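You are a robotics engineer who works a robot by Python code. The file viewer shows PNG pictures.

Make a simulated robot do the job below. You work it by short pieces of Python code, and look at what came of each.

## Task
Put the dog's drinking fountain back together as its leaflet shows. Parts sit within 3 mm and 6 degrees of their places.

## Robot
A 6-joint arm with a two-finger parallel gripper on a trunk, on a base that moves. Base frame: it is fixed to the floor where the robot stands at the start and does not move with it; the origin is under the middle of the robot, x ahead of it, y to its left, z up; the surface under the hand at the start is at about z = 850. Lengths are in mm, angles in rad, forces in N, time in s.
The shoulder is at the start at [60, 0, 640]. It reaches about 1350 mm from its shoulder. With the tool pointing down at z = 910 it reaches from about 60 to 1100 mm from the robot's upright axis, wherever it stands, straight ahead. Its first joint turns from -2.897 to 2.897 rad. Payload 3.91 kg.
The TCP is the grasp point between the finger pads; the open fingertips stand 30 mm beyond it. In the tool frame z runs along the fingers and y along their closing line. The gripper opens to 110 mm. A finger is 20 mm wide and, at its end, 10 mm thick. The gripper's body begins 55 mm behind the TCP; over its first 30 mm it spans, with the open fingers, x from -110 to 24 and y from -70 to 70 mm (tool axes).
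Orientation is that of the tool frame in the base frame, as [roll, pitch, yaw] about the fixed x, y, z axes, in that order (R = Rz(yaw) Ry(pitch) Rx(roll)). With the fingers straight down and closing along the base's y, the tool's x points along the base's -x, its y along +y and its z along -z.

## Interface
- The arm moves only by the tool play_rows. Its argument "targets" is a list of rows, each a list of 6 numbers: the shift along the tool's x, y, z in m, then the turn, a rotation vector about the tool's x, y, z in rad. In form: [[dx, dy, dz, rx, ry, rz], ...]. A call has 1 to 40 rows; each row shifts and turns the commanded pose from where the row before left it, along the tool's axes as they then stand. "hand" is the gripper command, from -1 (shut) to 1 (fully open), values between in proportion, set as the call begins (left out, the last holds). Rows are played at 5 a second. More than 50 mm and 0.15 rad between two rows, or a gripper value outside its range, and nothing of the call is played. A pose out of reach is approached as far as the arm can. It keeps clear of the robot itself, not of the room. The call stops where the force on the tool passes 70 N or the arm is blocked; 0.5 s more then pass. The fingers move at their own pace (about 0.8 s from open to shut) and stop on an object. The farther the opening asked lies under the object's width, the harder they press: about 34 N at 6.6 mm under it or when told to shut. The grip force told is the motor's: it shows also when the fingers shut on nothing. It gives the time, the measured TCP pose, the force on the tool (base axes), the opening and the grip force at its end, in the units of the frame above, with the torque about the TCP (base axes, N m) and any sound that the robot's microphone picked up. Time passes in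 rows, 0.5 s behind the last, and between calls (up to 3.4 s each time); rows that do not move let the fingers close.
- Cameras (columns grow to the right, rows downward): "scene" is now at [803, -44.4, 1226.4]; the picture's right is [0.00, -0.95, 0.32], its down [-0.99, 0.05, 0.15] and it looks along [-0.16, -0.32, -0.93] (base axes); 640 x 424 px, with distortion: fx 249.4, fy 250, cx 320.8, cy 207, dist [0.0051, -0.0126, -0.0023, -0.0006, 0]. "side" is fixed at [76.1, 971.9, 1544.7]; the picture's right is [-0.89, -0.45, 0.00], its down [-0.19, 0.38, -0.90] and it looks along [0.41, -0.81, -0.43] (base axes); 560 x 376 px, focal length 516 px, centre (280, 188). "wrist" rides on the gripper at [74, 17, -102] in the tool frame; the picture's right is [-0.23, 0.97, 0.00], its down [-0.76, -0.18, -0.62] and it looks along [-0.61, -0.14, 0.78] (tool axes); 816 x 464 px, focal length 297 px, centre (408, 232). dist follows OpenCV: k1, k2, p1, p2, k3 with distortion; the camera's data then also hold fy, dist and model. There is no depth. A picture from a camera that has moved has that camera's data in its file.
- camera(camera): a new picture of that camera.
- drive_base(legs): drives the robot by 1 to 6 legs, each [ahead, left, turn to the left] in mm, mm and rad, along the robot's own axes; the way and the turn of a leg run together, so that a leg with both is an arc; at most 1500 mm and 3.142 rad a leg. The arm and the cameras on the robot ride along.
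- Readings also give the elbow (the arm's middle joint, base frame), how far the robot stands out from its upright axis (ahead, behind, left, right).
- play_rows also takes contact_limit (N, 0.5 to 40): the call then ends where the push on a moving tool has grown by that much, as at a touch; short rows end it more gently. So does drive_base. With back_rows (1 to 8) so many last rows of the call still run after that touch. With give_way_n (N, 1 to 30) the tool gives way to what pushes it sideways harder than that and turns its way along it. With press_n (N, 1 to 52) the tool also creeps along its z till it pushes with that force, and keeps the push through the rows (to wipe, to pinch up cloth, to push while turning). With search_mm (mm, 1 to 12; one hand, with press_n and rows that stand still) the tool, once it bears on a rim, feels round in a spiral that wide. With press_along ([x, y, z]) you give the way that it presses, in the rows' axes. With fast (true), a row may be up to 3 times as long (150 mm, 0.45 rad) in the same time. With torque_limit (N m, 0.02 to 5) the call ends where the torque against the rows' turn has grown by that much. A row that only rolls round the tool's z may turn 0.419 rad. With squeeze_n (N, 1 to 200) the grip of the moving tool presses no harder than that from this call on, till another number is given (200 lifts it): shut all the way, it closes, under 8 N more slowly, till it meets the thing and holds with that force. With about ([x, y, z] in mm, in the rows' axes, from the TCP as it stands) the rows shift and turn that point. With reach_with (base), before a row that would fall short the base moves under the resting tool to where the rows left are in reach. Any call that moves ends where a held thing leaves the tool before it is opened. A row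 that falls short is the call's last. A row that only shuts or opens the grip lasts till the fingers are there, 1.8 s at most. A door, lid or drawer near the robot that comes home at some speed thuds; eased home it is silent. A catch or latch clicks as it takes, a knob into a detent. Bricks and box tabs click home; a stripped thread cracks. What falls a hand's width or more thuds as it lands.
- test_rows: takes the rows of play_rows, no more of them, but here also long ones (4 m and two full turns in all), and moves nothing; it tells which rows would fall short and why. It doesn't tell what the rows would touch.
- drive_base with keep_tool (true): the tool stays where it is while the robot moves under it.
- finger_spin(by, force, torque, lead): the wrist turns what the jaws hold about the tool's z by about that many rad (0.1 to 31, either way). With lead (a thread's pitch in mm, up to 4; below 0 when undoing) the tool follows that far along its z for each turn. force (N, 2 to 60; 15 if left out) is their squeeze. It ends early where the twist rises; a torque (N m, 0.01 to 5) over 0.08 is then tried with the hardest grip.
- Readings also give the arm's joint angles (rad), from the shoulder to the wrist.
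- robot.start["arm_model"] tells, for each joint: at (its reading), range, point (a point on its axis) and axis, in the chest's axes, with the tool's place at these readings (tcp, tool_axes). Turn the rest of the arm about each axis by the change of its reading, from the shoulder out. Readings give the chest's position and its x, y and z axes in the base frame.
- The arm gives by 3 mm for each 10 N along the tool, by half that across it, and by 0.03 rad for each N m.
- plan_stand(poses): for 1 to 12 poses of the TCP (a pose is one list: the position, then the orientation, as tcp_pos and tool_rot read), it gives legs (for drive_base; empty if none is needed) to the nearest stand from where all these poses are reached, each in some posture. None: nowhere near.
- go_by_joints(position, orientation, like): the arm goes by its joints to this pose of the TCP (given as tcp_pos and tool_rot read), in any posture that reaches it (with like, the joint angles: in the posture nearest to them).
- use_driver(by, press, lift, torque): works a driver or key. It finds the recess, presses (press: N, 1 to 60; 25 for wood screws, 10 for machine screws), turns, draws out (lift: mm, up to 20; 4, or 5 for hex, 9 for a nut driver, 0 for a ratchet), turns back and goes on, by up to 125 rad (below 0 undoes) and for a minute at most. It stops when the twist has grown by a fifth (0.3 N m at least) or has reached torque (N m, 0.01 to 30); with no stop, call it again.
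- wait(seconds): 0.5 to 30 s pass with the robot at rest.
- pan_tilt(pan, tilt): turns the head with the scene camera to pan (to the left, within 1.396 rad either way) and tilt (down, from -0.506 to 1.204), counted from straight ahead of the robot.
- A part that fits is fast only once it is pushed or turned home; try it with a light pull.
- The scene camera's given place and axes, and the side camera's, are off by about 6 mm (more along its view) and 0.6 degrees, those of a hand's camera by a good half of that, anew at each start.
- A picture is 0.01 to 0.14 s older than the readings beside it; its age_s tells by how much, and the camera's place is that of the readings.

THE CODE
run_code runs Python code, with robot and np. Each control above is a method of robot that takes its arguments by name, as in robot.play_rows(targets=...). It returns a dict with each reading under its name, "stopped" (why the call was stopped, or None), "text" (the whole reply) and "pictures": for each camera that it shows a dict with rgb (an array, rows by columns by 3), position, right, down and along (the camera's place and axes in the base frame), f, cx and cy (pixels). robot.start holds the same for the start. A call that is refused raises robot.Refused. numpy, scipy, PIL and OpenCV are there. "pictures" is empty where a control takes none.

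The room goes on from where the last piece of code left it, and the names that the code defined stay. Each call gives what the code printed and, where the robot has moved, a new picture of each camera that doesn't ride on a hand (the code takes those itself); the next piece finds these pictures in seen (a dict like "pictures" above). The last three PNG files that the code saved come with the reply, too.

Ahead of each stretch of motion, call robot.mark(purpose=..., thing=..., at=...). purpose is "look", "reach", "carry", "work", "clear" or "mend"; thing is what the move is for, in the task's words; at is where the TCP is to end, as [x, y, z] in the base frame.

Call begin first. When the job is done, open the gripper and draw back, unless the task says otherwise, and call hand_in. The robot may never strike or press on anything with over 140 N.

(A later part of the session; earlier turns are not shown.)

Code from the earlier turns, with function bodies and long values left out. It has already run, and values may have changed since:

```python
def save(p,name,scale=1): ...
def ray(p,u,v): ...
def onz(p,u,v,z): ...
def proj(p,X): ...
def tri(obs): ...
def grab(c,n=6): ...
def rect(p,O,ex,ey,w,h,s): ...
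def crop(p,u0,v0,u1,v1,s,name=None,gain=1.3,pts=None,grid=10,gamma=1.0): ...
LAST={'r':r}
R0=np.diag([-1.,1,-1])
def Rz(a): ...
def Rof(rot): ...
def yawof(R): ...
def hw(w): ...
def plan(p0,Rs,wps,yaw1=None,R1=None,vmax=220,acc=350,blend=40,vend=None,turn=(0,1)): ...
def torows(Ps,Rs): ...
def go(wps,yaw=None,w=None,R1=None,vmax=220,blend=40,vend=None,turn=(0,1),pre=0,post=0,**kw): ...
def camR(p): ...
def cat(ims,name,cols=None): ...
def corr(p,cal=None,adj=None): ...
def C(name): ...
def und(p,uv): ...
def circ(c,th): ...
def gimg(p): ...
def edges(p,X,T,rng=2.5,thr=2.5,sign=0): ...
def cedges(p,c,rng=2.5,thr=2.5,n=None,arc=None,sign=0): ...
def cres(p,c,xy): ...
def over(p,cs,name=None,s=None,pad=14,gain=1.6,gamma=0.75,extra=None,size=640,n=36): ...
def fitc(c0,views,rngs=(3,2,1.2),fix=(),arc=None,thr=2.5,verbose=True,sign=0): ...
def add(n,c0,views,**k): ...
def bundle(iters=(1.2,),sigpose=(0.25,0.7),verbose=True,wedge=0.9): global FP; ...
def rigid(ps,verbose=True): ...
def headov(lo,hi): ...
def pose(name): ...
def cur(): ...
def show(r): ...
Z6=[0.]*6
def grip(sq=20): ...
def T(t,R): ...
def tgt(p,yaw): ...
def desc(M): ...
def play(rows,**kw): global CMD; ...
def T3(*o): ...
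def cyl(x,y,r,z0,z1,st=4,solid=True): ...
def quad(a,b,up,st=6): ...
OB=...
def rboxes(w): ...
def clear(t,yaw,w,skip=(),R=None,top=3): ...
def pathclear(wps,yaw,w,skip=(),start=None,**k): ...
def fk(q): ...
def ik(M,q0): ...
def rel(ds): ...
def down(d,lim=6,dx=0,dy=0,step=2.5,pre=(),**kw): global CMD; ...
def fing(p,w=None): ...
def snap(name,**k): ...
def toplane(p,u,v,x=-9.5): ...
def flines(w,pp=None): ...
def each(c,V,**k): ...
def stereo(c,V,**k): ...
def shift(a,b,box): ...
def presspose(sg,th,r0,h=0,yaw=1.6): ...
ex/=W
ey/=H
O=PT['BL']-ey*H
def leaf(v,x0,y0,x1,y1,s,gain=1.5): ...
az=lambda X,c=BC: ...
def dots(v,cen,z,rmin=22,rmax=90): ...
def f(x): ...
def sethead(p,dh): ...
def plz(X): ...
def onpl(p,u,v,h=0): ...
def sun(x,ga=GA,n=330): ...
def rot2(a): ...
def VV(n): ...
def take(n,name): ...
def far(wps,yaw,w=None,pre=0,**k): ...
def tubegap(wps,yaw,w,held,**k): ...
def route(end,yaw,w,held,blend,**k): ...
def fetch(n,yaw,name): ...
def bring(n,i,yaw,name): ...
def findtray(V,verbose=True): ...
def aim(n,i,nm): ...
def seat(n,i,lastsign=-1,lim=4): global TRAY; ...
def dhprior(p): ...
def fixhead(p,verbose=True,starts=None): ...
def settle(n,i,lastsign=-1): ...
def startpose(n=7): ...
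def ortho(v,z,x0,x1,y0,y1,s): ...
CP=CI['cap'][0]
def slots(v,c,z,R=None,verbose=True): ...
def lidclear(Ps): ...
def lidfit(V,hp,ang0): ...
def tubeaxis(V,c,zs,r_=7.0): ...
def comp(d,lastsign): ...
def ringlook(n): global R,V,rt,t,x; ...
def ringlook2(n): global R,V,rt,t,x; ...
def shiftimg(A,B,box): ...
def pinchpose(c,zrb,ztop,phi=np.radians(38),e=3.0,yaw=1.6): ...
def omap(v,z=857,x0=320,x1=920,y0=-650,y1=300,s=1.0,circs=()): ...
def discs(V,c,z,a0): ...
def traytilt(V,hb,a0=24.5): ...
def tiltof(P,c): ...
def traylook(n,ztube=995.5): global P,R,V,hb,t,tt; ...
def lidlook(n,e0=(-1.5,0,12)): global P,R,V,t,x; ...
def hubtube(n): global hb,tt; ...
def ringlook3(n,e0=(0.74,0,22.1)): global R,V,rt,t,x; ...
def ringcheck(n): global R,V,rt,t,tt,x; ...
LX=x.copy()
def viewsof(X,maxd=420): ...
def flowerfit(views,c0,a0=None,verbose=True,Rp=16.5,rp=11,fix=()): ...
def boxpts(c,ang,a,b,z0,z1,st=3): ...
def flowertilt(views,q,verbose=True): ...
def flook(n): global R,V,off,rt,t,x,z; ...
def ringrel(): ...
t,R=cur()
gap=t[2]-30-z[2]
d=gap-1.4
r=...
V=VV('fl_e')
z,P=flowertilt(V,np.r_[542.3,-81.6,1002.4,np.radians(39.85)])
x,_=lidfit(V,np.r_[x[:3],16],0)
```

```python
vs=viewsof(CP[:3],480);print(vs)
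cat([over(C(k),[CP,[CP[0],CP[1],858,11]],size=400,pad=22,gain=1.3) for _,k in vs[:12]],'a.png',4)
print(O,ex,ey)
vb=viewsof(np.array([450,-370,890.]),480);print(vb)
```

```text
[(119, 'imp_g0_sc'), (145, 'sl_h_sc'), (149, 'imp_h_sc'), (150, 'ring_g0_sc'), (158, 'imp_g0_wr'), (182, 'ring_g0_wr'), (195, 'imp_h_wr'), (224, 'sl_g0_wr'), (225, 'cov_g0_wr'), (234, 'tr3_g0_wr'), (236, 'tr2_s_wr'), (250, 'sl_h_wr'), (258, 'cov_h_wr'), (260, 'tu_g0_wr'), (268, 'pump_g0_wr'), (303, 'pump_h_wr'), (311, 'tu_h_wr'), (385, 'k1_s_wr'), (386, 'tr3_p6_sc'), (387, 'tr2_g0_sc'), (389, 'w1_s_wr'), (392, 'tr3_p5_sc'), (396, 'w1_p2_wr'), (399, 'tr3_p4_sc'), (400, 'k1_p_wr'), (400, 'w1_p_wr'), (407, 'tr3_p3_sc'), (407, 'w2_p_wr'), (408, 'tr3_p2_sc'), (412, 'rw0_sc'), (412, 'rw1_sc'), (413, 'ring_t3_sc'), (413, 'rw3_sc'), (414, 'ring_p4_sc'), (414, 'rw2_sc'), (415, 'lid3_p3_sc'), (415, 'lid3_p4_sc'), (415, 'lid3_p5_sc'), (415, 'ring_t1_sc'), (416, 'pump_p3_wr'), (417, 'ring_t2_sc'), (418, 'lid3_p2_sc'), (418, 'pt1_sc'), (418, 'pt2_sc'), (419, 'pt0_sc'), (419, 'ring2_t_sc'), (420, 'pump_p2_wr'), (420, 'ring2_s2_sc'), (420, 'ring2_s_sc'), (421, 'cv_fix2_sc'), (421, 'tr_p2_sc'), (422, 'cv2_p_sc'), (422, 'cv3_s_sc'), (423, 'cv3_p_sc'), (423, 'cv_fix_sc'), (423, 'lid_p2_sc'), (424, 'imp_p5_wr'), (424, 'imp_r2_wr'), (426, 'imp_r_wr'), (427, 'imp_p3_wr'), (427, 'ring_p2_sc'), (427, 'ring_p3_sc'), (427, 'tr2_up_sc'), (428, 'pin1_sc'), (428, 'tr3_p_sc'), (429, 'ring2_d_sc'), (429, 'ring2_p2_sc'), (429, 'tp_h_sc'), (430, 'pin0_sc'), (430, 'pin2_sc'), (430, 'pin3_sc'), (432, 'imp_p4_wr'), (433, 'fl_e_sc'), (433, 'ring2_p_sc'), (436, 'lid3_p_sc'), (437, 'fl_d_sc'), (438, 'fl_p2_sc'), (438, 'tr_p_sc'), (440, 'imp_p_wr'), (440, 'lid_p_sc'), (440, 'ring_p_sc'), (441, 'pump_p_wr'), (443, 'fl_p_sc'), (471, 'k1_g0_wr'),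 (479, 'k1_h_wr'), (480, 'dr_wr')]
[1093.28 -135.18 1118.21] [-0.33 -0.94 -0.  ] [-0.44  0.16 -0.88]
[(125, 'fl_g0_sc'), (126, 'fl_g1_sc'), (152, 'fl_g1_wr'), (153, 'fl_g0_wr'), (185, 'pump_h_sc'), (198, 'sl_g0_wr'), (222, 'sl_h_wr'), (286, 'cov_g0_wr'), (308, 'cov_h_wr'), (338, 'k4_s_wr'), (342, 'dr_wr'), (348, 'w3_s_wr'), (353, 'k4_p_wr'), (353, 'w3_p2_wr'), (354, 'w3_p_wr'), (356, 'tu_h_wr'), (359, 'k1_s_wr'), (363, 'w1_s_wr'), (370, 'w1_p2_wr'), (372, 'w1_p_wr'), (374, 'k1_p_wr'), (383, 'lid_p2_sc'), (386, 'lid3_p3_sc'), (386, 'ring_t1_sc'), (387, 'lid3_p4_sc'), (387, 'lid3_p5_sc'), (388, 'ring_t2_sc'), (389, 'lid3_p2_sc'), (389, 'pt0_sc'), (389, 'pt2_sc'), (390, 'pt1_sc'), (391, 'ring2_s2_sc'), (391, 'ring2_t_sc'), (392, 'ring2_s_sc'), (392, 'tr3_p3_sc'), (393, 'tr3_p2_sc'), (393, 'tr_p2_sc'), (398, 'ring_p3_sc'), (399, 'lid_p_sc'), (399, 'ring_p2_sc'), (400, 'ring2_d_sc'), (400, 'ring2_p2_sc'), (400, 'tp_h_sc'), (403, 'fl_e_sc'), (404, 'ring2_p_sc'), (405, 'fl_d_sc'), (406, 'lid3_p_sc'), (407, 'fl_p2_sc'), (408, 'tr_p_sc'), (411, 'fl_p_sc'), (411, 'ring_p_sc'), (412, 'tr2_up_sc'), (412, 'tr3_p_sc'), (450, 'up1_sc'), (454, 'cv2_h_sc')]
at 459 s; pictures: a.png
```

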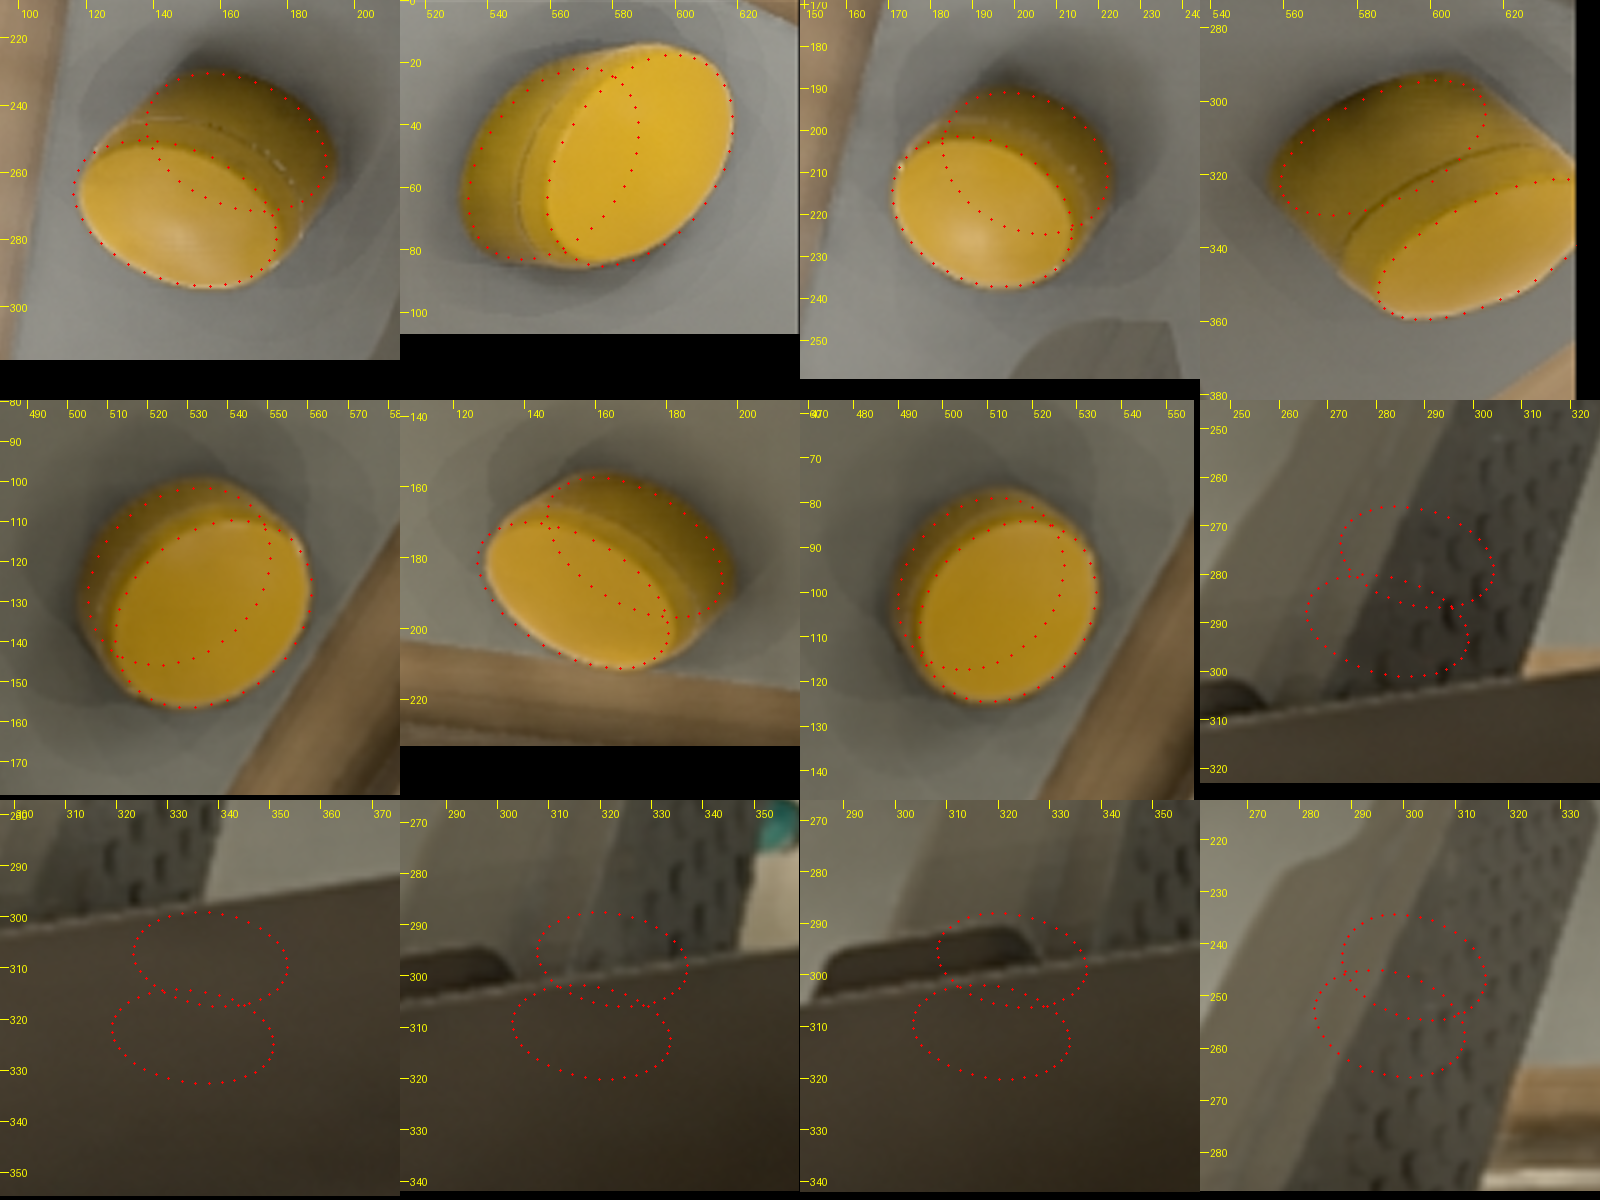

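```python
OB.pop('flower',None)
OB['tubeasm']=np.concatenate([OB['tubeasm'],cyl(543.1,-81.5,28,995,1003),cyl(543.1,-81.5,4.3,1003,1012.4)])
cv_=['imp_g0_sc','imp_h_sc','imp_g0_wr','imp_h_wr','ring_g0_wr','sl_h_sc']
for v in (['imp_g0_sc','imp_g0_wr'],['imp_h_sc','imp_h_wr'],['ring_g0_sc','ring_g0_wr']):
    c=fitc(CP,v);
    b=fitc([c[0],c[1],858,11.5],v,fix=(0,1),arc=0.3)
for yaw in np.arange(-0.4,2.6,0.25):
    print(round(yaw,2),clear(np.array([714.1,-364.7,891]),yaw,36,('cap',)))
cat([omap(v,858,620,820,-480,-240,3.2,[(714.1,-364.7,11.5)]) for v in ['imp_h_sc','imp_h_wr','ring_g0_wr','sl_h_sc']],'a.png',2)
```

```text
[ 713.9  -365.23  871.26   10.92] [(70, 0.25), (66, 0.27)]
[ 713.9  -365.23  857.41   11.3 ] [(7, 0.07), (6, 0.09)]
[ 714.01 -364.81  871.28   10.98] [(61, 0.17), (57, 0.14)]
[ 714.01 -364.81  857.5    11.48] [(5, 0.05), (6, 0.06)]
[ 713.11 -364.45  871.16   10.96] [(53, 0.36), (66, 0.15)]
[ 713.11 -364.45  857.8    11.38] [(7, 0.09), (7, 0.07)]
-0.4 [(66.7, 'card2', 'head'), (81.2, 'card1', 'head'), (83.4, 'card2', 'brk')]
-0.15 [(79.3, 'card1', 'head'), (85.3, 'card2', 'head'), (89.2, 'card2', 'body')]
0.1 [(79.5, 'card1', 'head'), (81.4, 'card2', 'body'), (90.2, 'card2', 'f2u')]
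0.35 [(80.8, 'card2', 'body'), (84.4, 'card1', 'head'), (91.4, 'card2', 'f2u')]
0.6 [(83.6, 'card2', 'body'), (90.5, 'card2', 'f2u'), (93.9, 'card1', 'head')]
0.85 [(80.2, 'card2', 'body'), (90.7, 'card2', 'f2u'), (94.4, 'card2', 'f2')]
1.1 [(82.5, 'card2', 'body'), (94.1, 'card2', 'f2u'), (96.6, 'card2', 'f2')]
1.35 [(92.2, 'card2', 'body'), (100.1, 'card2', 'f2u'), (101.0, 'card2', 'f2')]
1.6 [(87.0, 'card2', 'wcam'), (101.1, 'card1', 'body'), (105.1, 'card1', 'f2u')]
1.85 [(66.9, 'card2', 'wcam'), (103.8, 'card1', 'body'), (107.0, 'card1', 'f2u')]
2.1 [(57.1, 'card2', 'wcam'), (98.6, 'card1', 'wcam'), (110.3, 'card1', 'body')]
2.35 [(56.4, 'card2', 'wcam'), (87.5, 'card1', 'wcam'), (108.1, 'card2', 'f1')]
at 459 s; pictures: a.png
```

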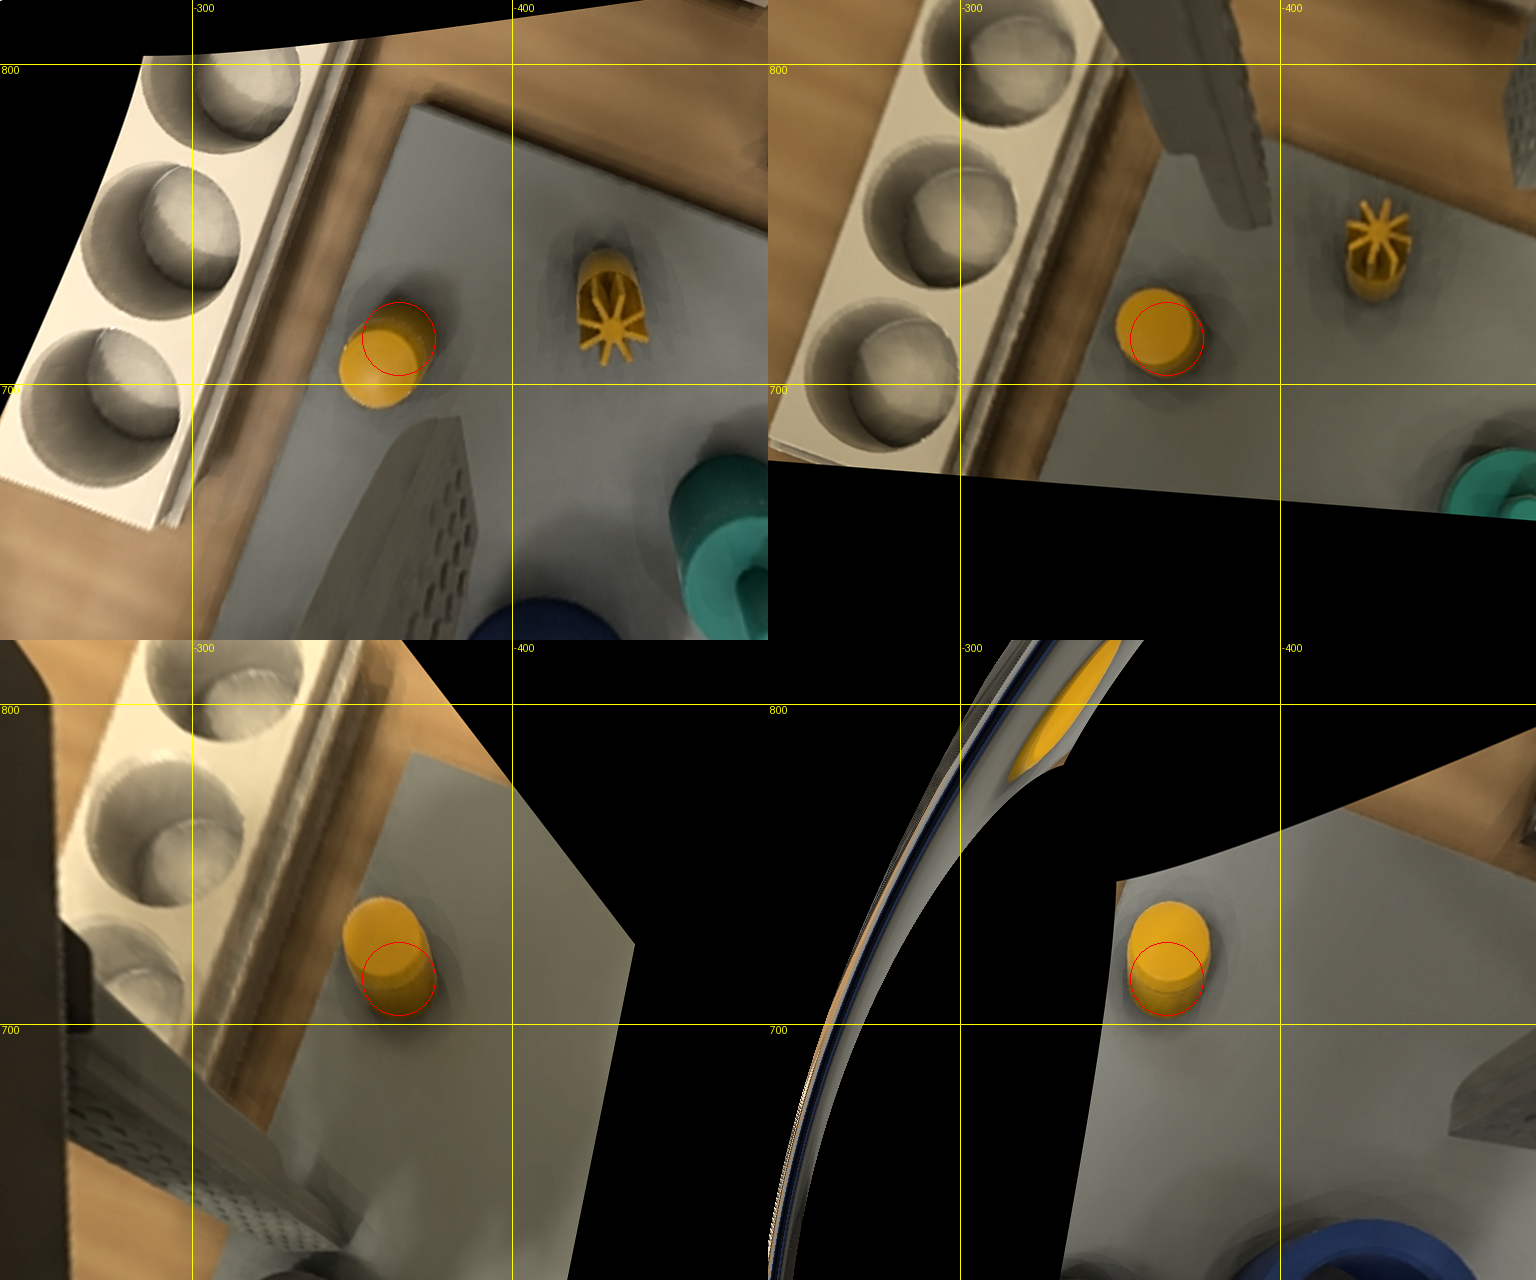

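```python
t,R=cur()
cp=np.array([713.8,-364.8,871.2])
pg=[cp[0],cp[1],891.5]
wps=[[t[0]-1,t[1],1075],[cp[0]-5,cp[1]+10,1030],[cp[0],cp[1],935],pg]
pathclear(wps,1.663,38,skip=('cap',),blend=[20,70,25])
robot.mark(purpose='reach',thing='cap',at=pg)
r=go(wps,yaw=1.663,w=38,blend=[20,70,25],vend=(40,8),squeeze_n=10)
o=snap('cap_g0');V=VV('cap_g0');t,R=cur()
c=fitc([*cp,11],V,rngs=(6,3,1.2));print(R.T@(c[:3]-t))
cat([over(C(v),[c],size=700,pad=50) for v in V],'a.png')
```

```text
path clearance [((9.3, 'tubeasm', 'f1'), 0), ((13.5, 'tubeasm', 'f1'), 0), ((19.4, 'tubeasm', 'f1'), 1)] rows 15
t 462.0 tcp [712.5, -365.7, 890.0] yaw 1.665 zax [-0.0039, 0.0027] F [0.4, 0.5, -0.4] M [0.01, -0.02, -0.02] w 37.5 gf 0.0 stopped None
   read-cmd [-0.6 -1.8 11.7 -3.2 -2.3 -0.6]
   rows 15 miss [-1.3 -0.9 -1.5]
   pose spread [[0.7, -0.3, -0.6], [0.1, -0.3, 0.4], [-0.8, 0.7, 0.2]]
[ 713.78 -364.4   870.88   10.95] [(68, 0.22), (64, 0.26)]
[-0.73 -2.09 19.72]
at 462 s; pictures: scene, side, a.png
```

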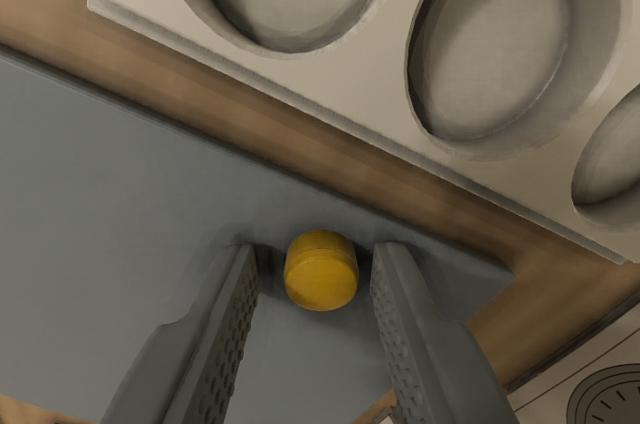

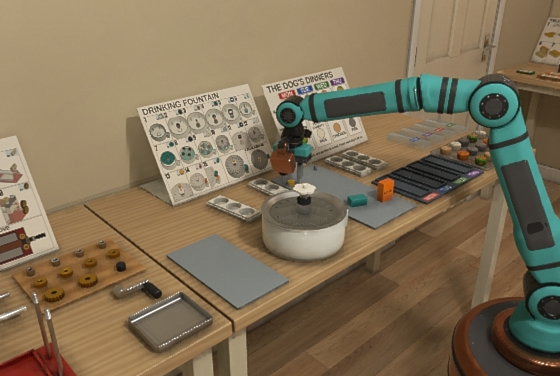

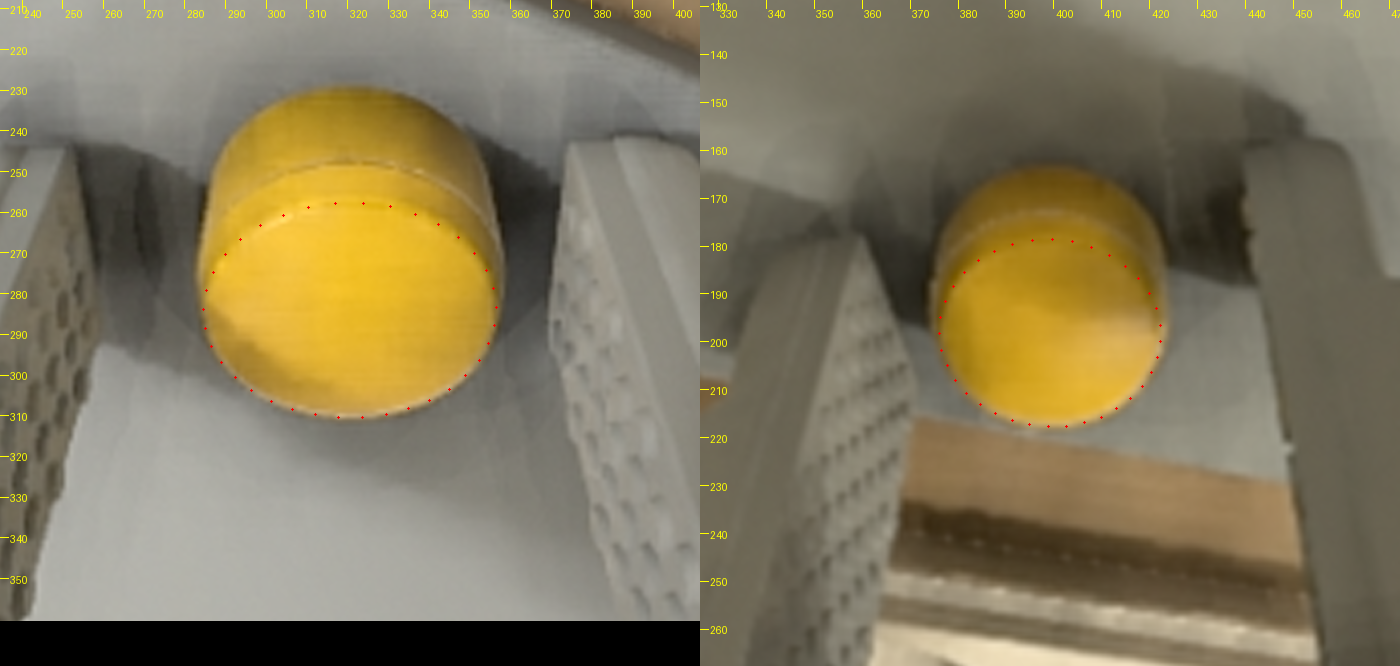

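```python
r=grip(10)
o=snap('cap_g1');V=VV('cap_g1');t,R=cur()
c=fitc([c[0]-1.5,c[1],c[2],11],V,rngs=(6,3,1.2));CE=R.T@(c[:3]-t);print(CE)
cat([over(C(v),[c],size=700,pad=50) for v in V],'a.png')
```

```text
t 463.3 tcp [712.9, -366.2, 891.0] yaw 1.665 zax [-0.0047, 0.0006] F [0.5, -0.3, 0.5] M [-0.03, -0.01, 0.05] w 22.9 gf 7.8 stopped None
    mean force: [-0.12, 0.15, 0.24]
   read-cmd [-0.2 -2.3 12.7 -4.  -4.4 -0.6]
   pose spread [[1.1, -0.6, -0.5], [-0.1, -0.0, 0.2], [-1.0, 0.6, 0.3]]
[ 711.56 -364.53  871.18   10.96] [(68, 0.46), (57, 0.33)]
[-1.1   0.05 20.34]
at 463 s; pictures: scene, side, a.png
```

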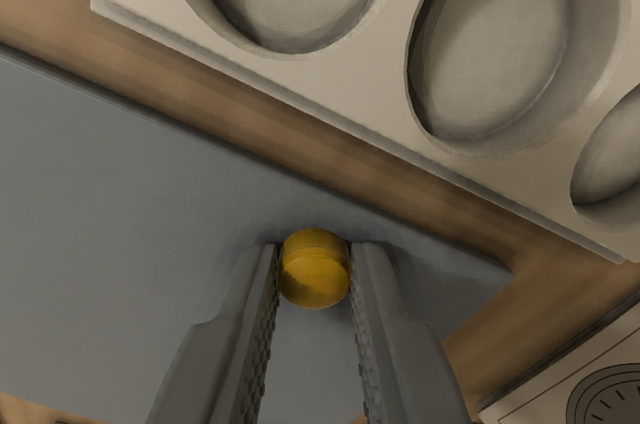

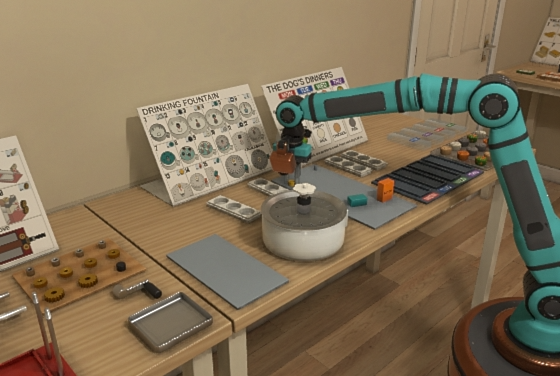

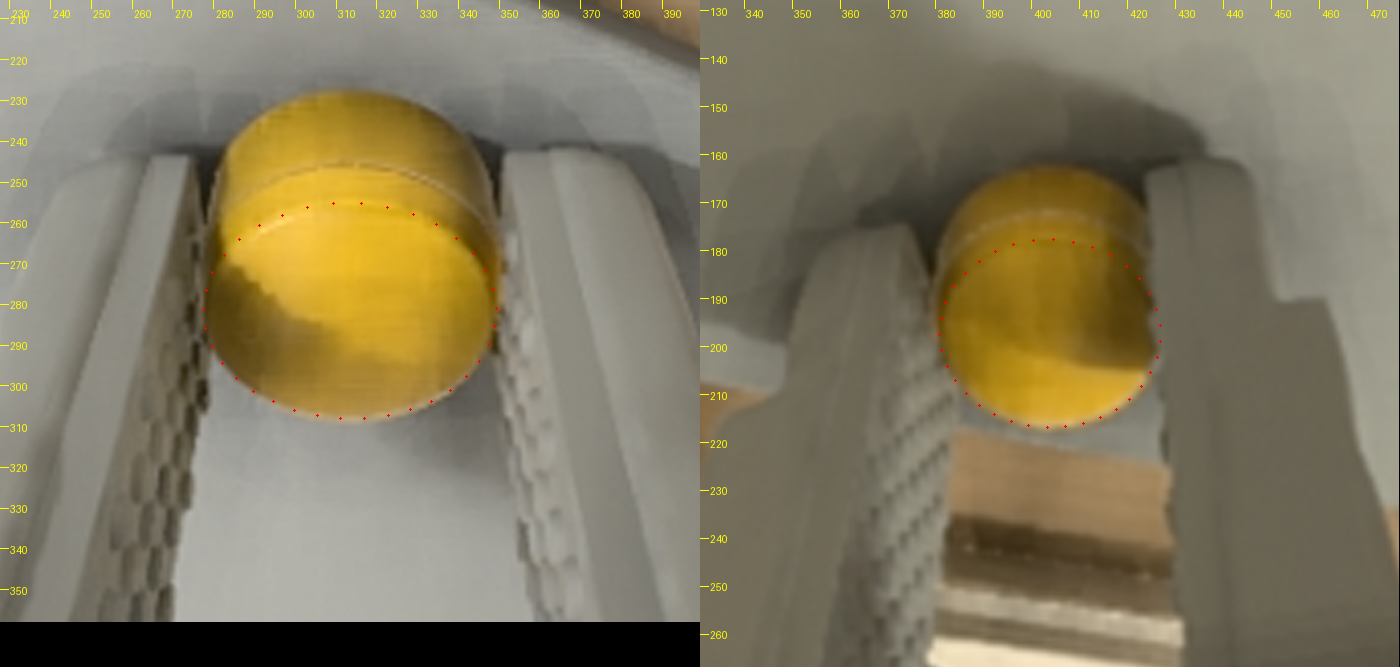

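```python
OB.pop('cap',None)
Rt=Rz(1.663)@R0
tg=np.array([543.1,-81.5,1012.3+6.5+13.5])-Rt@CE;print(tg)
t,R=cur()
wps=[[t[0],t[1],960],[tg[0]+60,tg[1]-100,1085],[tg[0],tg[1],1085],tg]
pathclear(wps,1.663,23,blend=[40,60,22])
robot.mark(purpose='carry',thing='cap',at=list(map(float,tg)))
r=go(wps,yaw=1.663,blend=[40,60,22],vend=(30,8),post=1)
def caplook(n):
    global V,t,R,z,c,x
    o=snap(n);V=VV(n);t,R=cur()
    z,P=flowertilt(V,np.r_[z[:3],np.radians(40.1)]);z,P=flowertilt(V,z[:4])
    c=fitc([*(t+R@CE),10.96],V,fix=(3,),rngs=(4,2,1.2));print('cap in tool',R.T@(c[:3]-t))
    cb=c[:3]+R[:,2]*13.5
    print('flower - cap',z[:2]-c[:2],'flower - capbottom',z[:2]-cb[:2],'gap to peg top',cb[2]-z[2]-9.4)
    cat([over(C(v),[c,[*cb,11.45],[z[0],z[1],z[2],4.2]],size=800,pad=10,extra=P,gain=1.2) for v in V],'a.png')
caplook('cap_p')
```

```text
[ 543.25  -82.59 1052.64]
path clearance [((12.5, 'tubeasm', 'f1'), 13), ((15.2, 'tubeasm', 'f1'), 13), ((18.0, 'tubeasm', 'f1'), 12)] rows 14
t 466.7 tcp [544.0, -81.1, 1050.5] yaw 1.664 zax [0.0044, 0.0024] F [0.2, -0.2, 0.3] M [-0.05, 0.01, -0.03] w 22.9 gf 8.2 stopped None
   read-cmd [ 0.8  0.9 10.5 -0.1 -2.3 -1.7]
   rows 16 miss [ 0.75  1.49 -2.14]
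   pose spread [[-0.1, 0.2, 0.2], [0.5, -0.6, 0.3], [-0.4, 0.5, -0.4]]
flower [ 542.95  -81.44 1002.33] turn 40.03 tilt deg [-1.03  0.5 ] 85 0.23
flower [ 542.96  -81.45 1002.29] turn 40.0 tilt deg [-1.1   0.56] 85 0.25
[ 544.    -80.16 1029.87   10.96] [(67, 0.24), (57, 0.27)]
cap in tool [-1.07  0.08 20.48]
flower - cap [-1.04 -1.3 ] flower - capbottom [-1.1  -1.33] gap to peg top 4.674702084832438
at 467 s; pictures: scene, side, a.png
```

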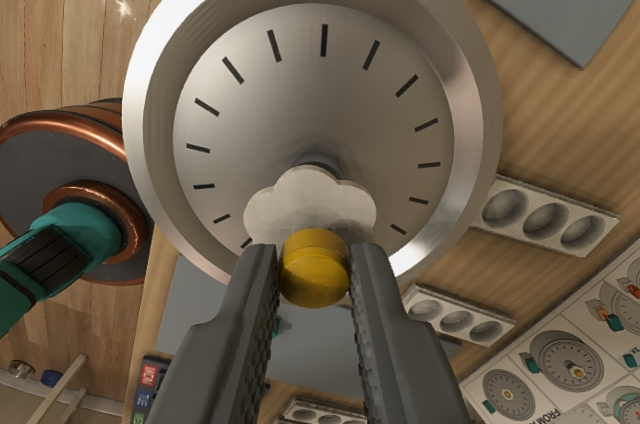

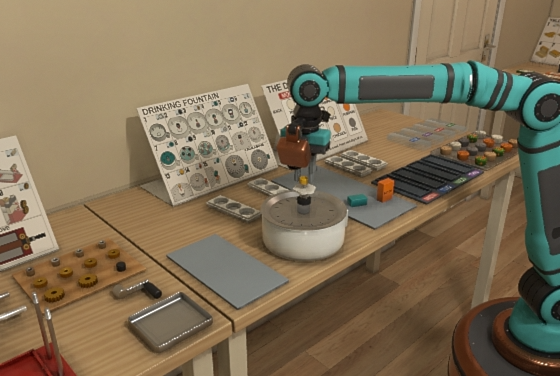

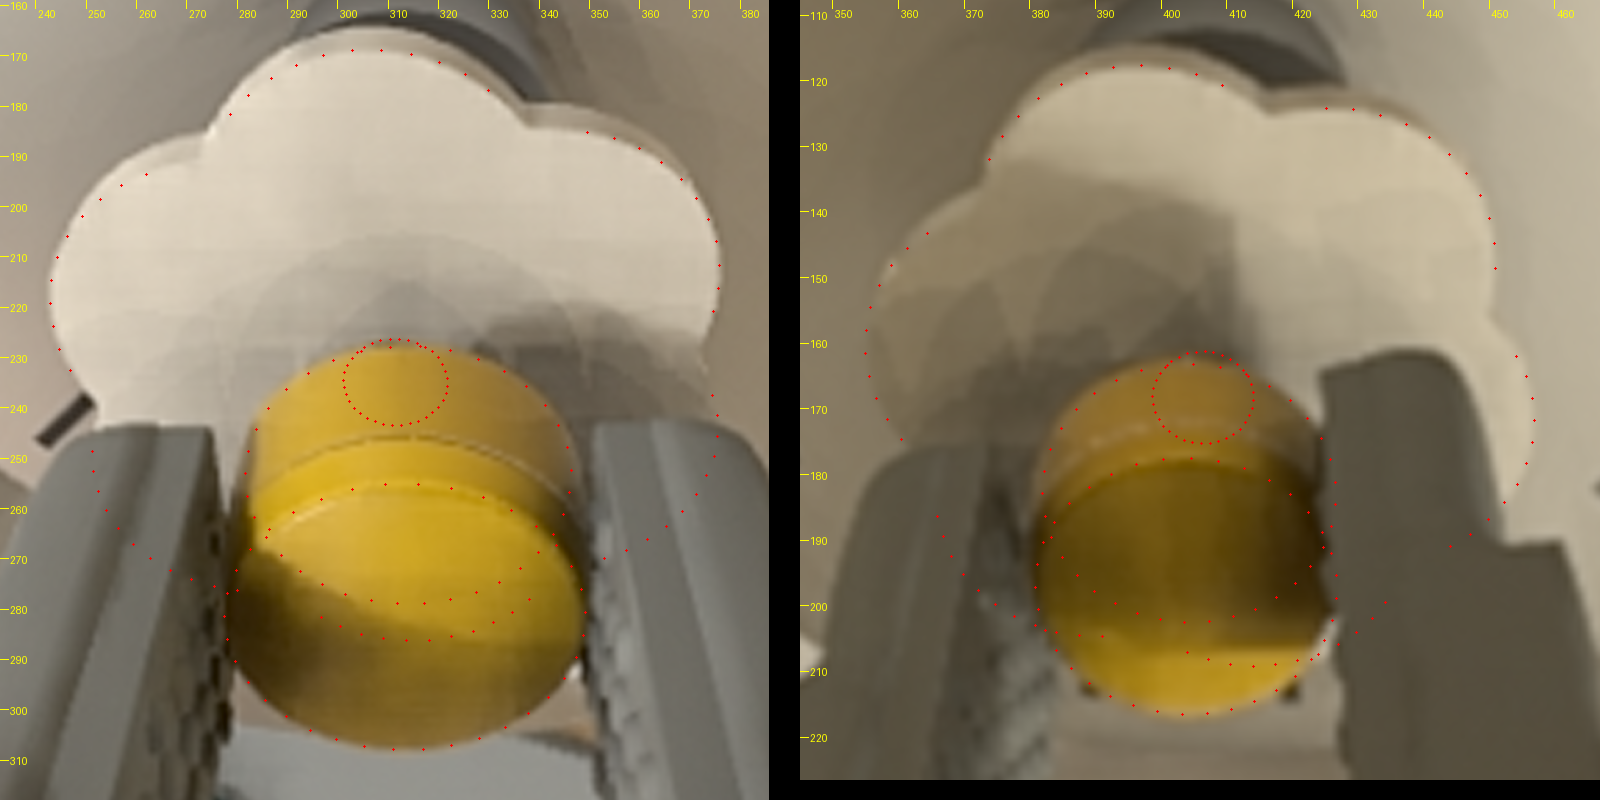

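```python
robot.mark(purpose='carry',thing='cap',at=[542.9,-82.4,1042.0])
r=play(rel([[-0.55,-0.65,-0.9],[-0.55,-0.65,-0.9],[0,0,-0.9]]),contact_limit=1.5)
caplook('cap_p2')
```

```text
t 467.5 tcp [542.3, -84.7, 1049.0] yaw 1.662 zax [0.0044, 0.0024] F [0.7, 0.6, 0.2] M [-0.02, 0.04, -0.03] w 22.9 gf 7.9 stopped None
   read-cmd [ 0.2 -1.4 11.7 -0.1 -2.3 -3.7]
   pose spread [[-0.0, -1.2, 0.4], [0.5, -0.1, 0.1], [-0.5, 1.3, -0.6]]
flower [ 542.66  -81.67 1002.28] turn 40.15 tilt deg [0.81 0.13] 91 0.22
flower [ 542.66  -81.68 1002.26] turn 40.11 tilt deg [0.85 0.19] 91 0.22
[ 542.29  -82.58 1027.9    10.96] [(67, 0.22), (62, 0.46)]
cap in tool [-0.84  0.05 20.68]
flower - cap [0.38 0.9 ] flower - capbottom [0.32 0.87] gap to peg top 2.740762511640332
at 467 s; pictures: scene, side, a.png
```

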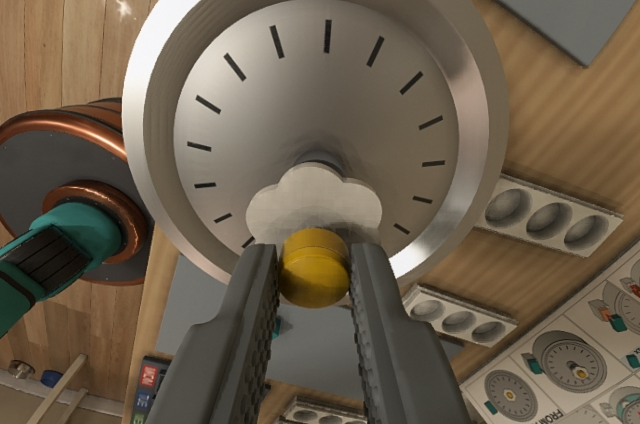

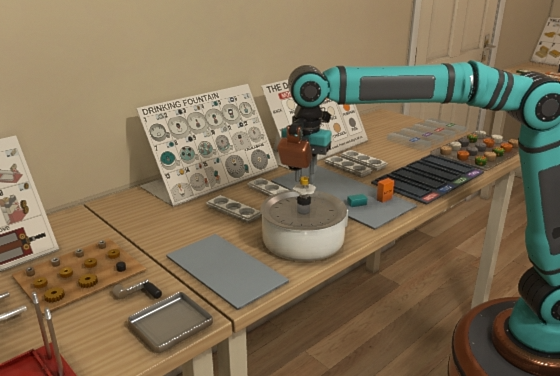

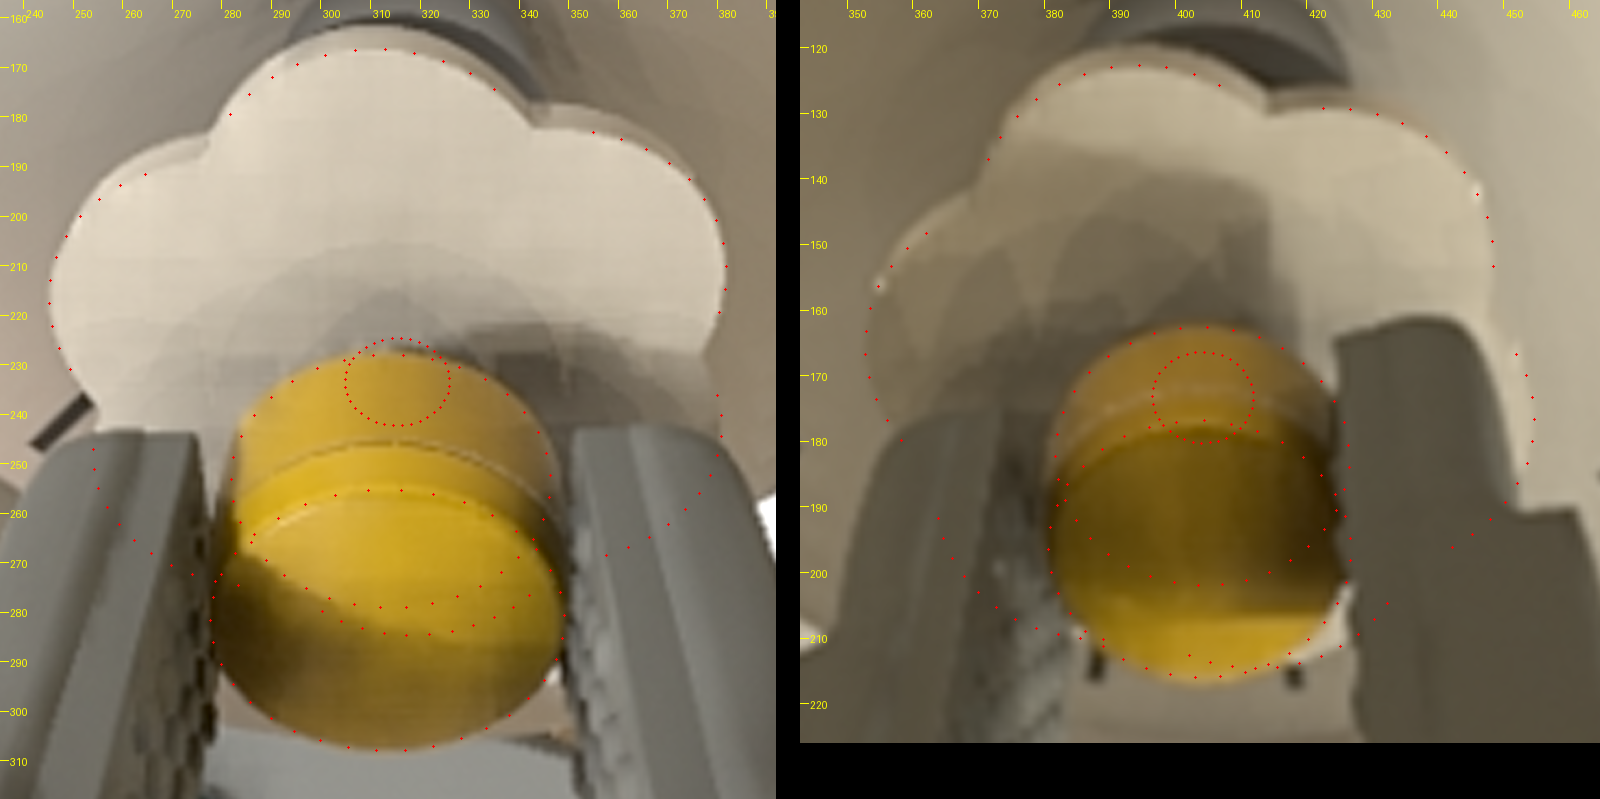

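```python
r=play(rel([[0.2,0.35,-0.8],[0.1,0.25,-0.7]]+[[0,0,-0.47]]*10),contact_limit=1.5)
caplook('cap_p3')
```

```text
t 470.2 tcp [541.7, -82.7, 1042.5] yaw 1.664 zax [0.0044, 0.0024] F [0.0, 0.3, -0.1] M [0.01, 0.0, 0.02] w 22.9 gf 7.7 stopped None
   read-cmd [-0.7  0.  11.4 -0.1 -2.3 -1.7]
   pose spread [[-0.3, 0.0, 0.2], [0.7, -0.1, 0.2], [-0.5, 0.1, -0.4]]
flower [ 542.44  -81.73 1002.39] turn 40.42 tilt deg [-0.04 -0.49] 91 0.21
flower [ 542.44  -81.73 1002.4 ] turn 40.39 tilt deg [-0.06 -0.45] 90 0.2
[ 541.97  -81.84 1021.66   10.96] [(69, 0.28), (62, 0.41)]
cap in tool [-0.83  0.02 20.68]
flower - cap [0.47 0.11] flower - capbottom [0.41 0.08] gap to peg top -3.631507309224526
at 470 s; pictures: scene, side, a.png
```

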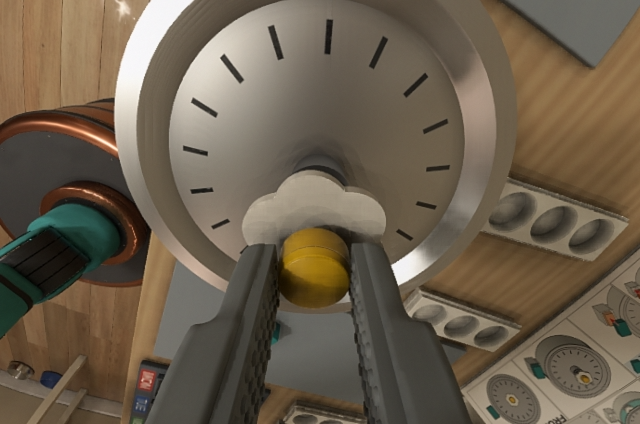

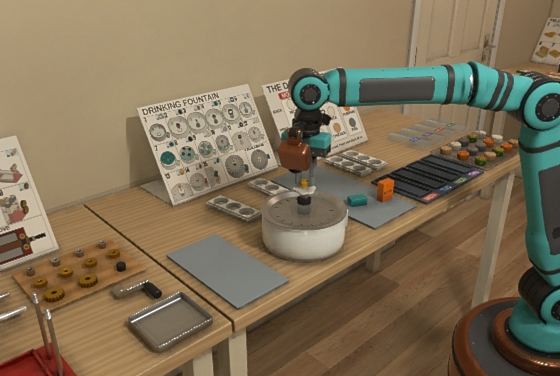

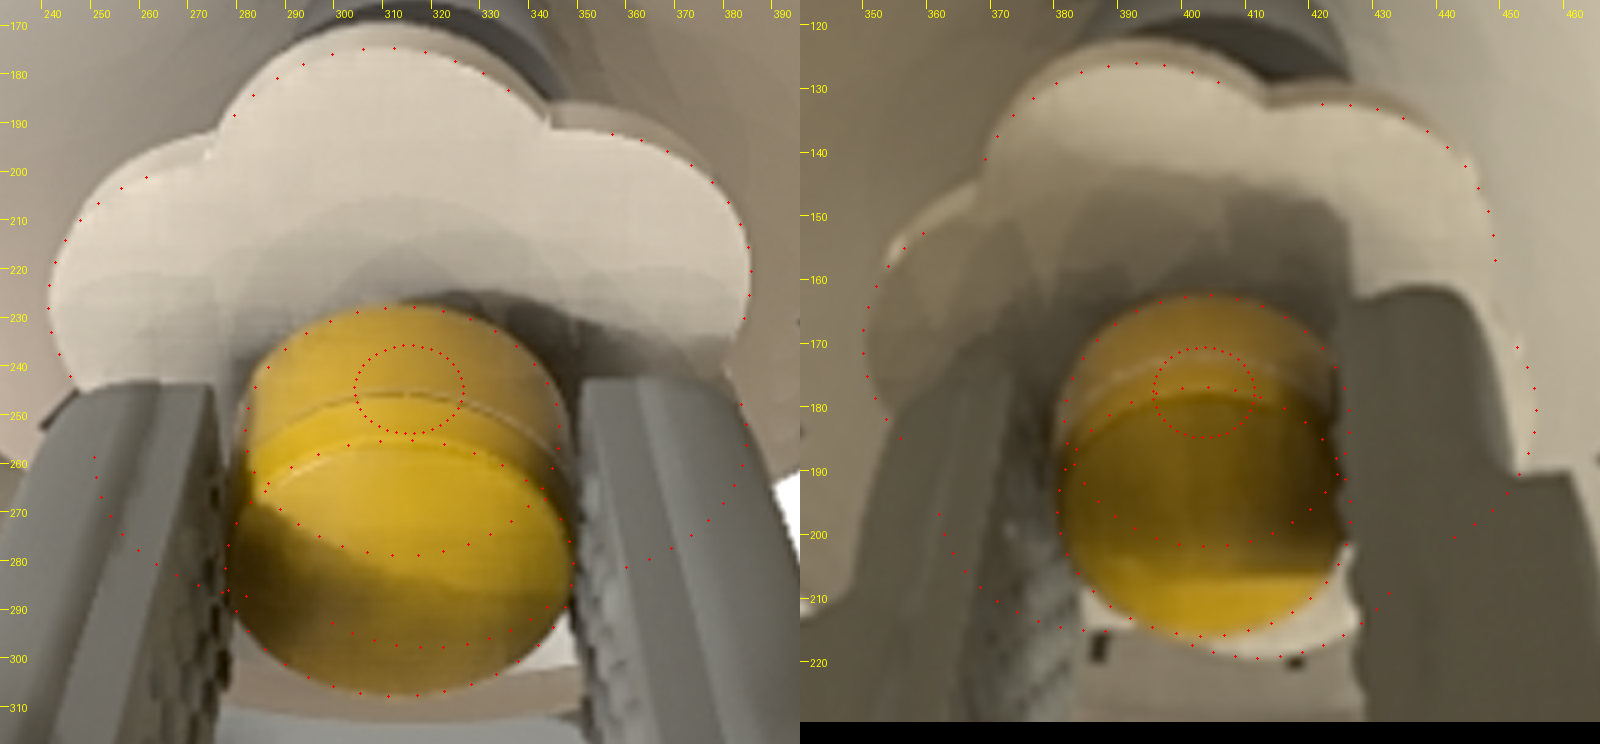

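```python
robot.mark(purpose='clear',thing='cap',at=[541.9,-82.7,1054.5])
r=play([Z6]*3+rel([[0.2,0,3],[0.2,0,5],[0,0,4]]),hand=hw(32))
print(r['text'][-200:])
o=snap('cap_d');V=VV('cap_d');t,R=cur()
z,P=flowertilt(V,np.r_[z[:3],np.radians(40.1)])
c=fitc([z[0],z[1],z[2]+13.5,10.96],V,fix=(3,),rngs=(5,2,1.2));print(c[:3]-z[:3],'tips over cap',t[2]-30-c[2],t)
cat([over(C(v),[c],size=800,pad=10,extra=P,gain=1.2) for v in V],'a.png')
```

```text
t 472.0 tcp [544.0, -82.2, 1055.0] yaw 1.664 zax [0.0035, 0.0013] F [0.7, -0.2, 0.2] M [-0.02, -0.03, 0.03] w 31.8 gf 0.1 stopped None
   read-cmd [ 1.2  0.5 11.9 -1.  -3.4 -1.7]
ands out: [729.0, 305.0, 500.0, 305.0]
chest position: [-69.0, -461.5, 639.5]
chest axes: [[0.9999, -0.0103, -0.0035], [0.0103, 0.9999, -0.0017], [0.0036, 0.0016, 1.0]]
head pan, tilt: [-0.002, 0.497]
   pose spread [[0.6, -0.6, 0.2], [0.1, -0.2, -0.1], [-0.7, 0.8, -0.0]]
flower [ 543.37  -81.56 1003.29] turn 40.32 tilt deg [0.14 0.09] 106 0.16
[ 543.06  -81.59 1016.93   10.96] [(64, 0.28), (62, 0.15)]
[-0.31 -0.03 13.64] tips over cap 7.902157547832189 [ 543.41  -81.62 1054.83]
at 472 s; pictures: scene, side, a.png
```

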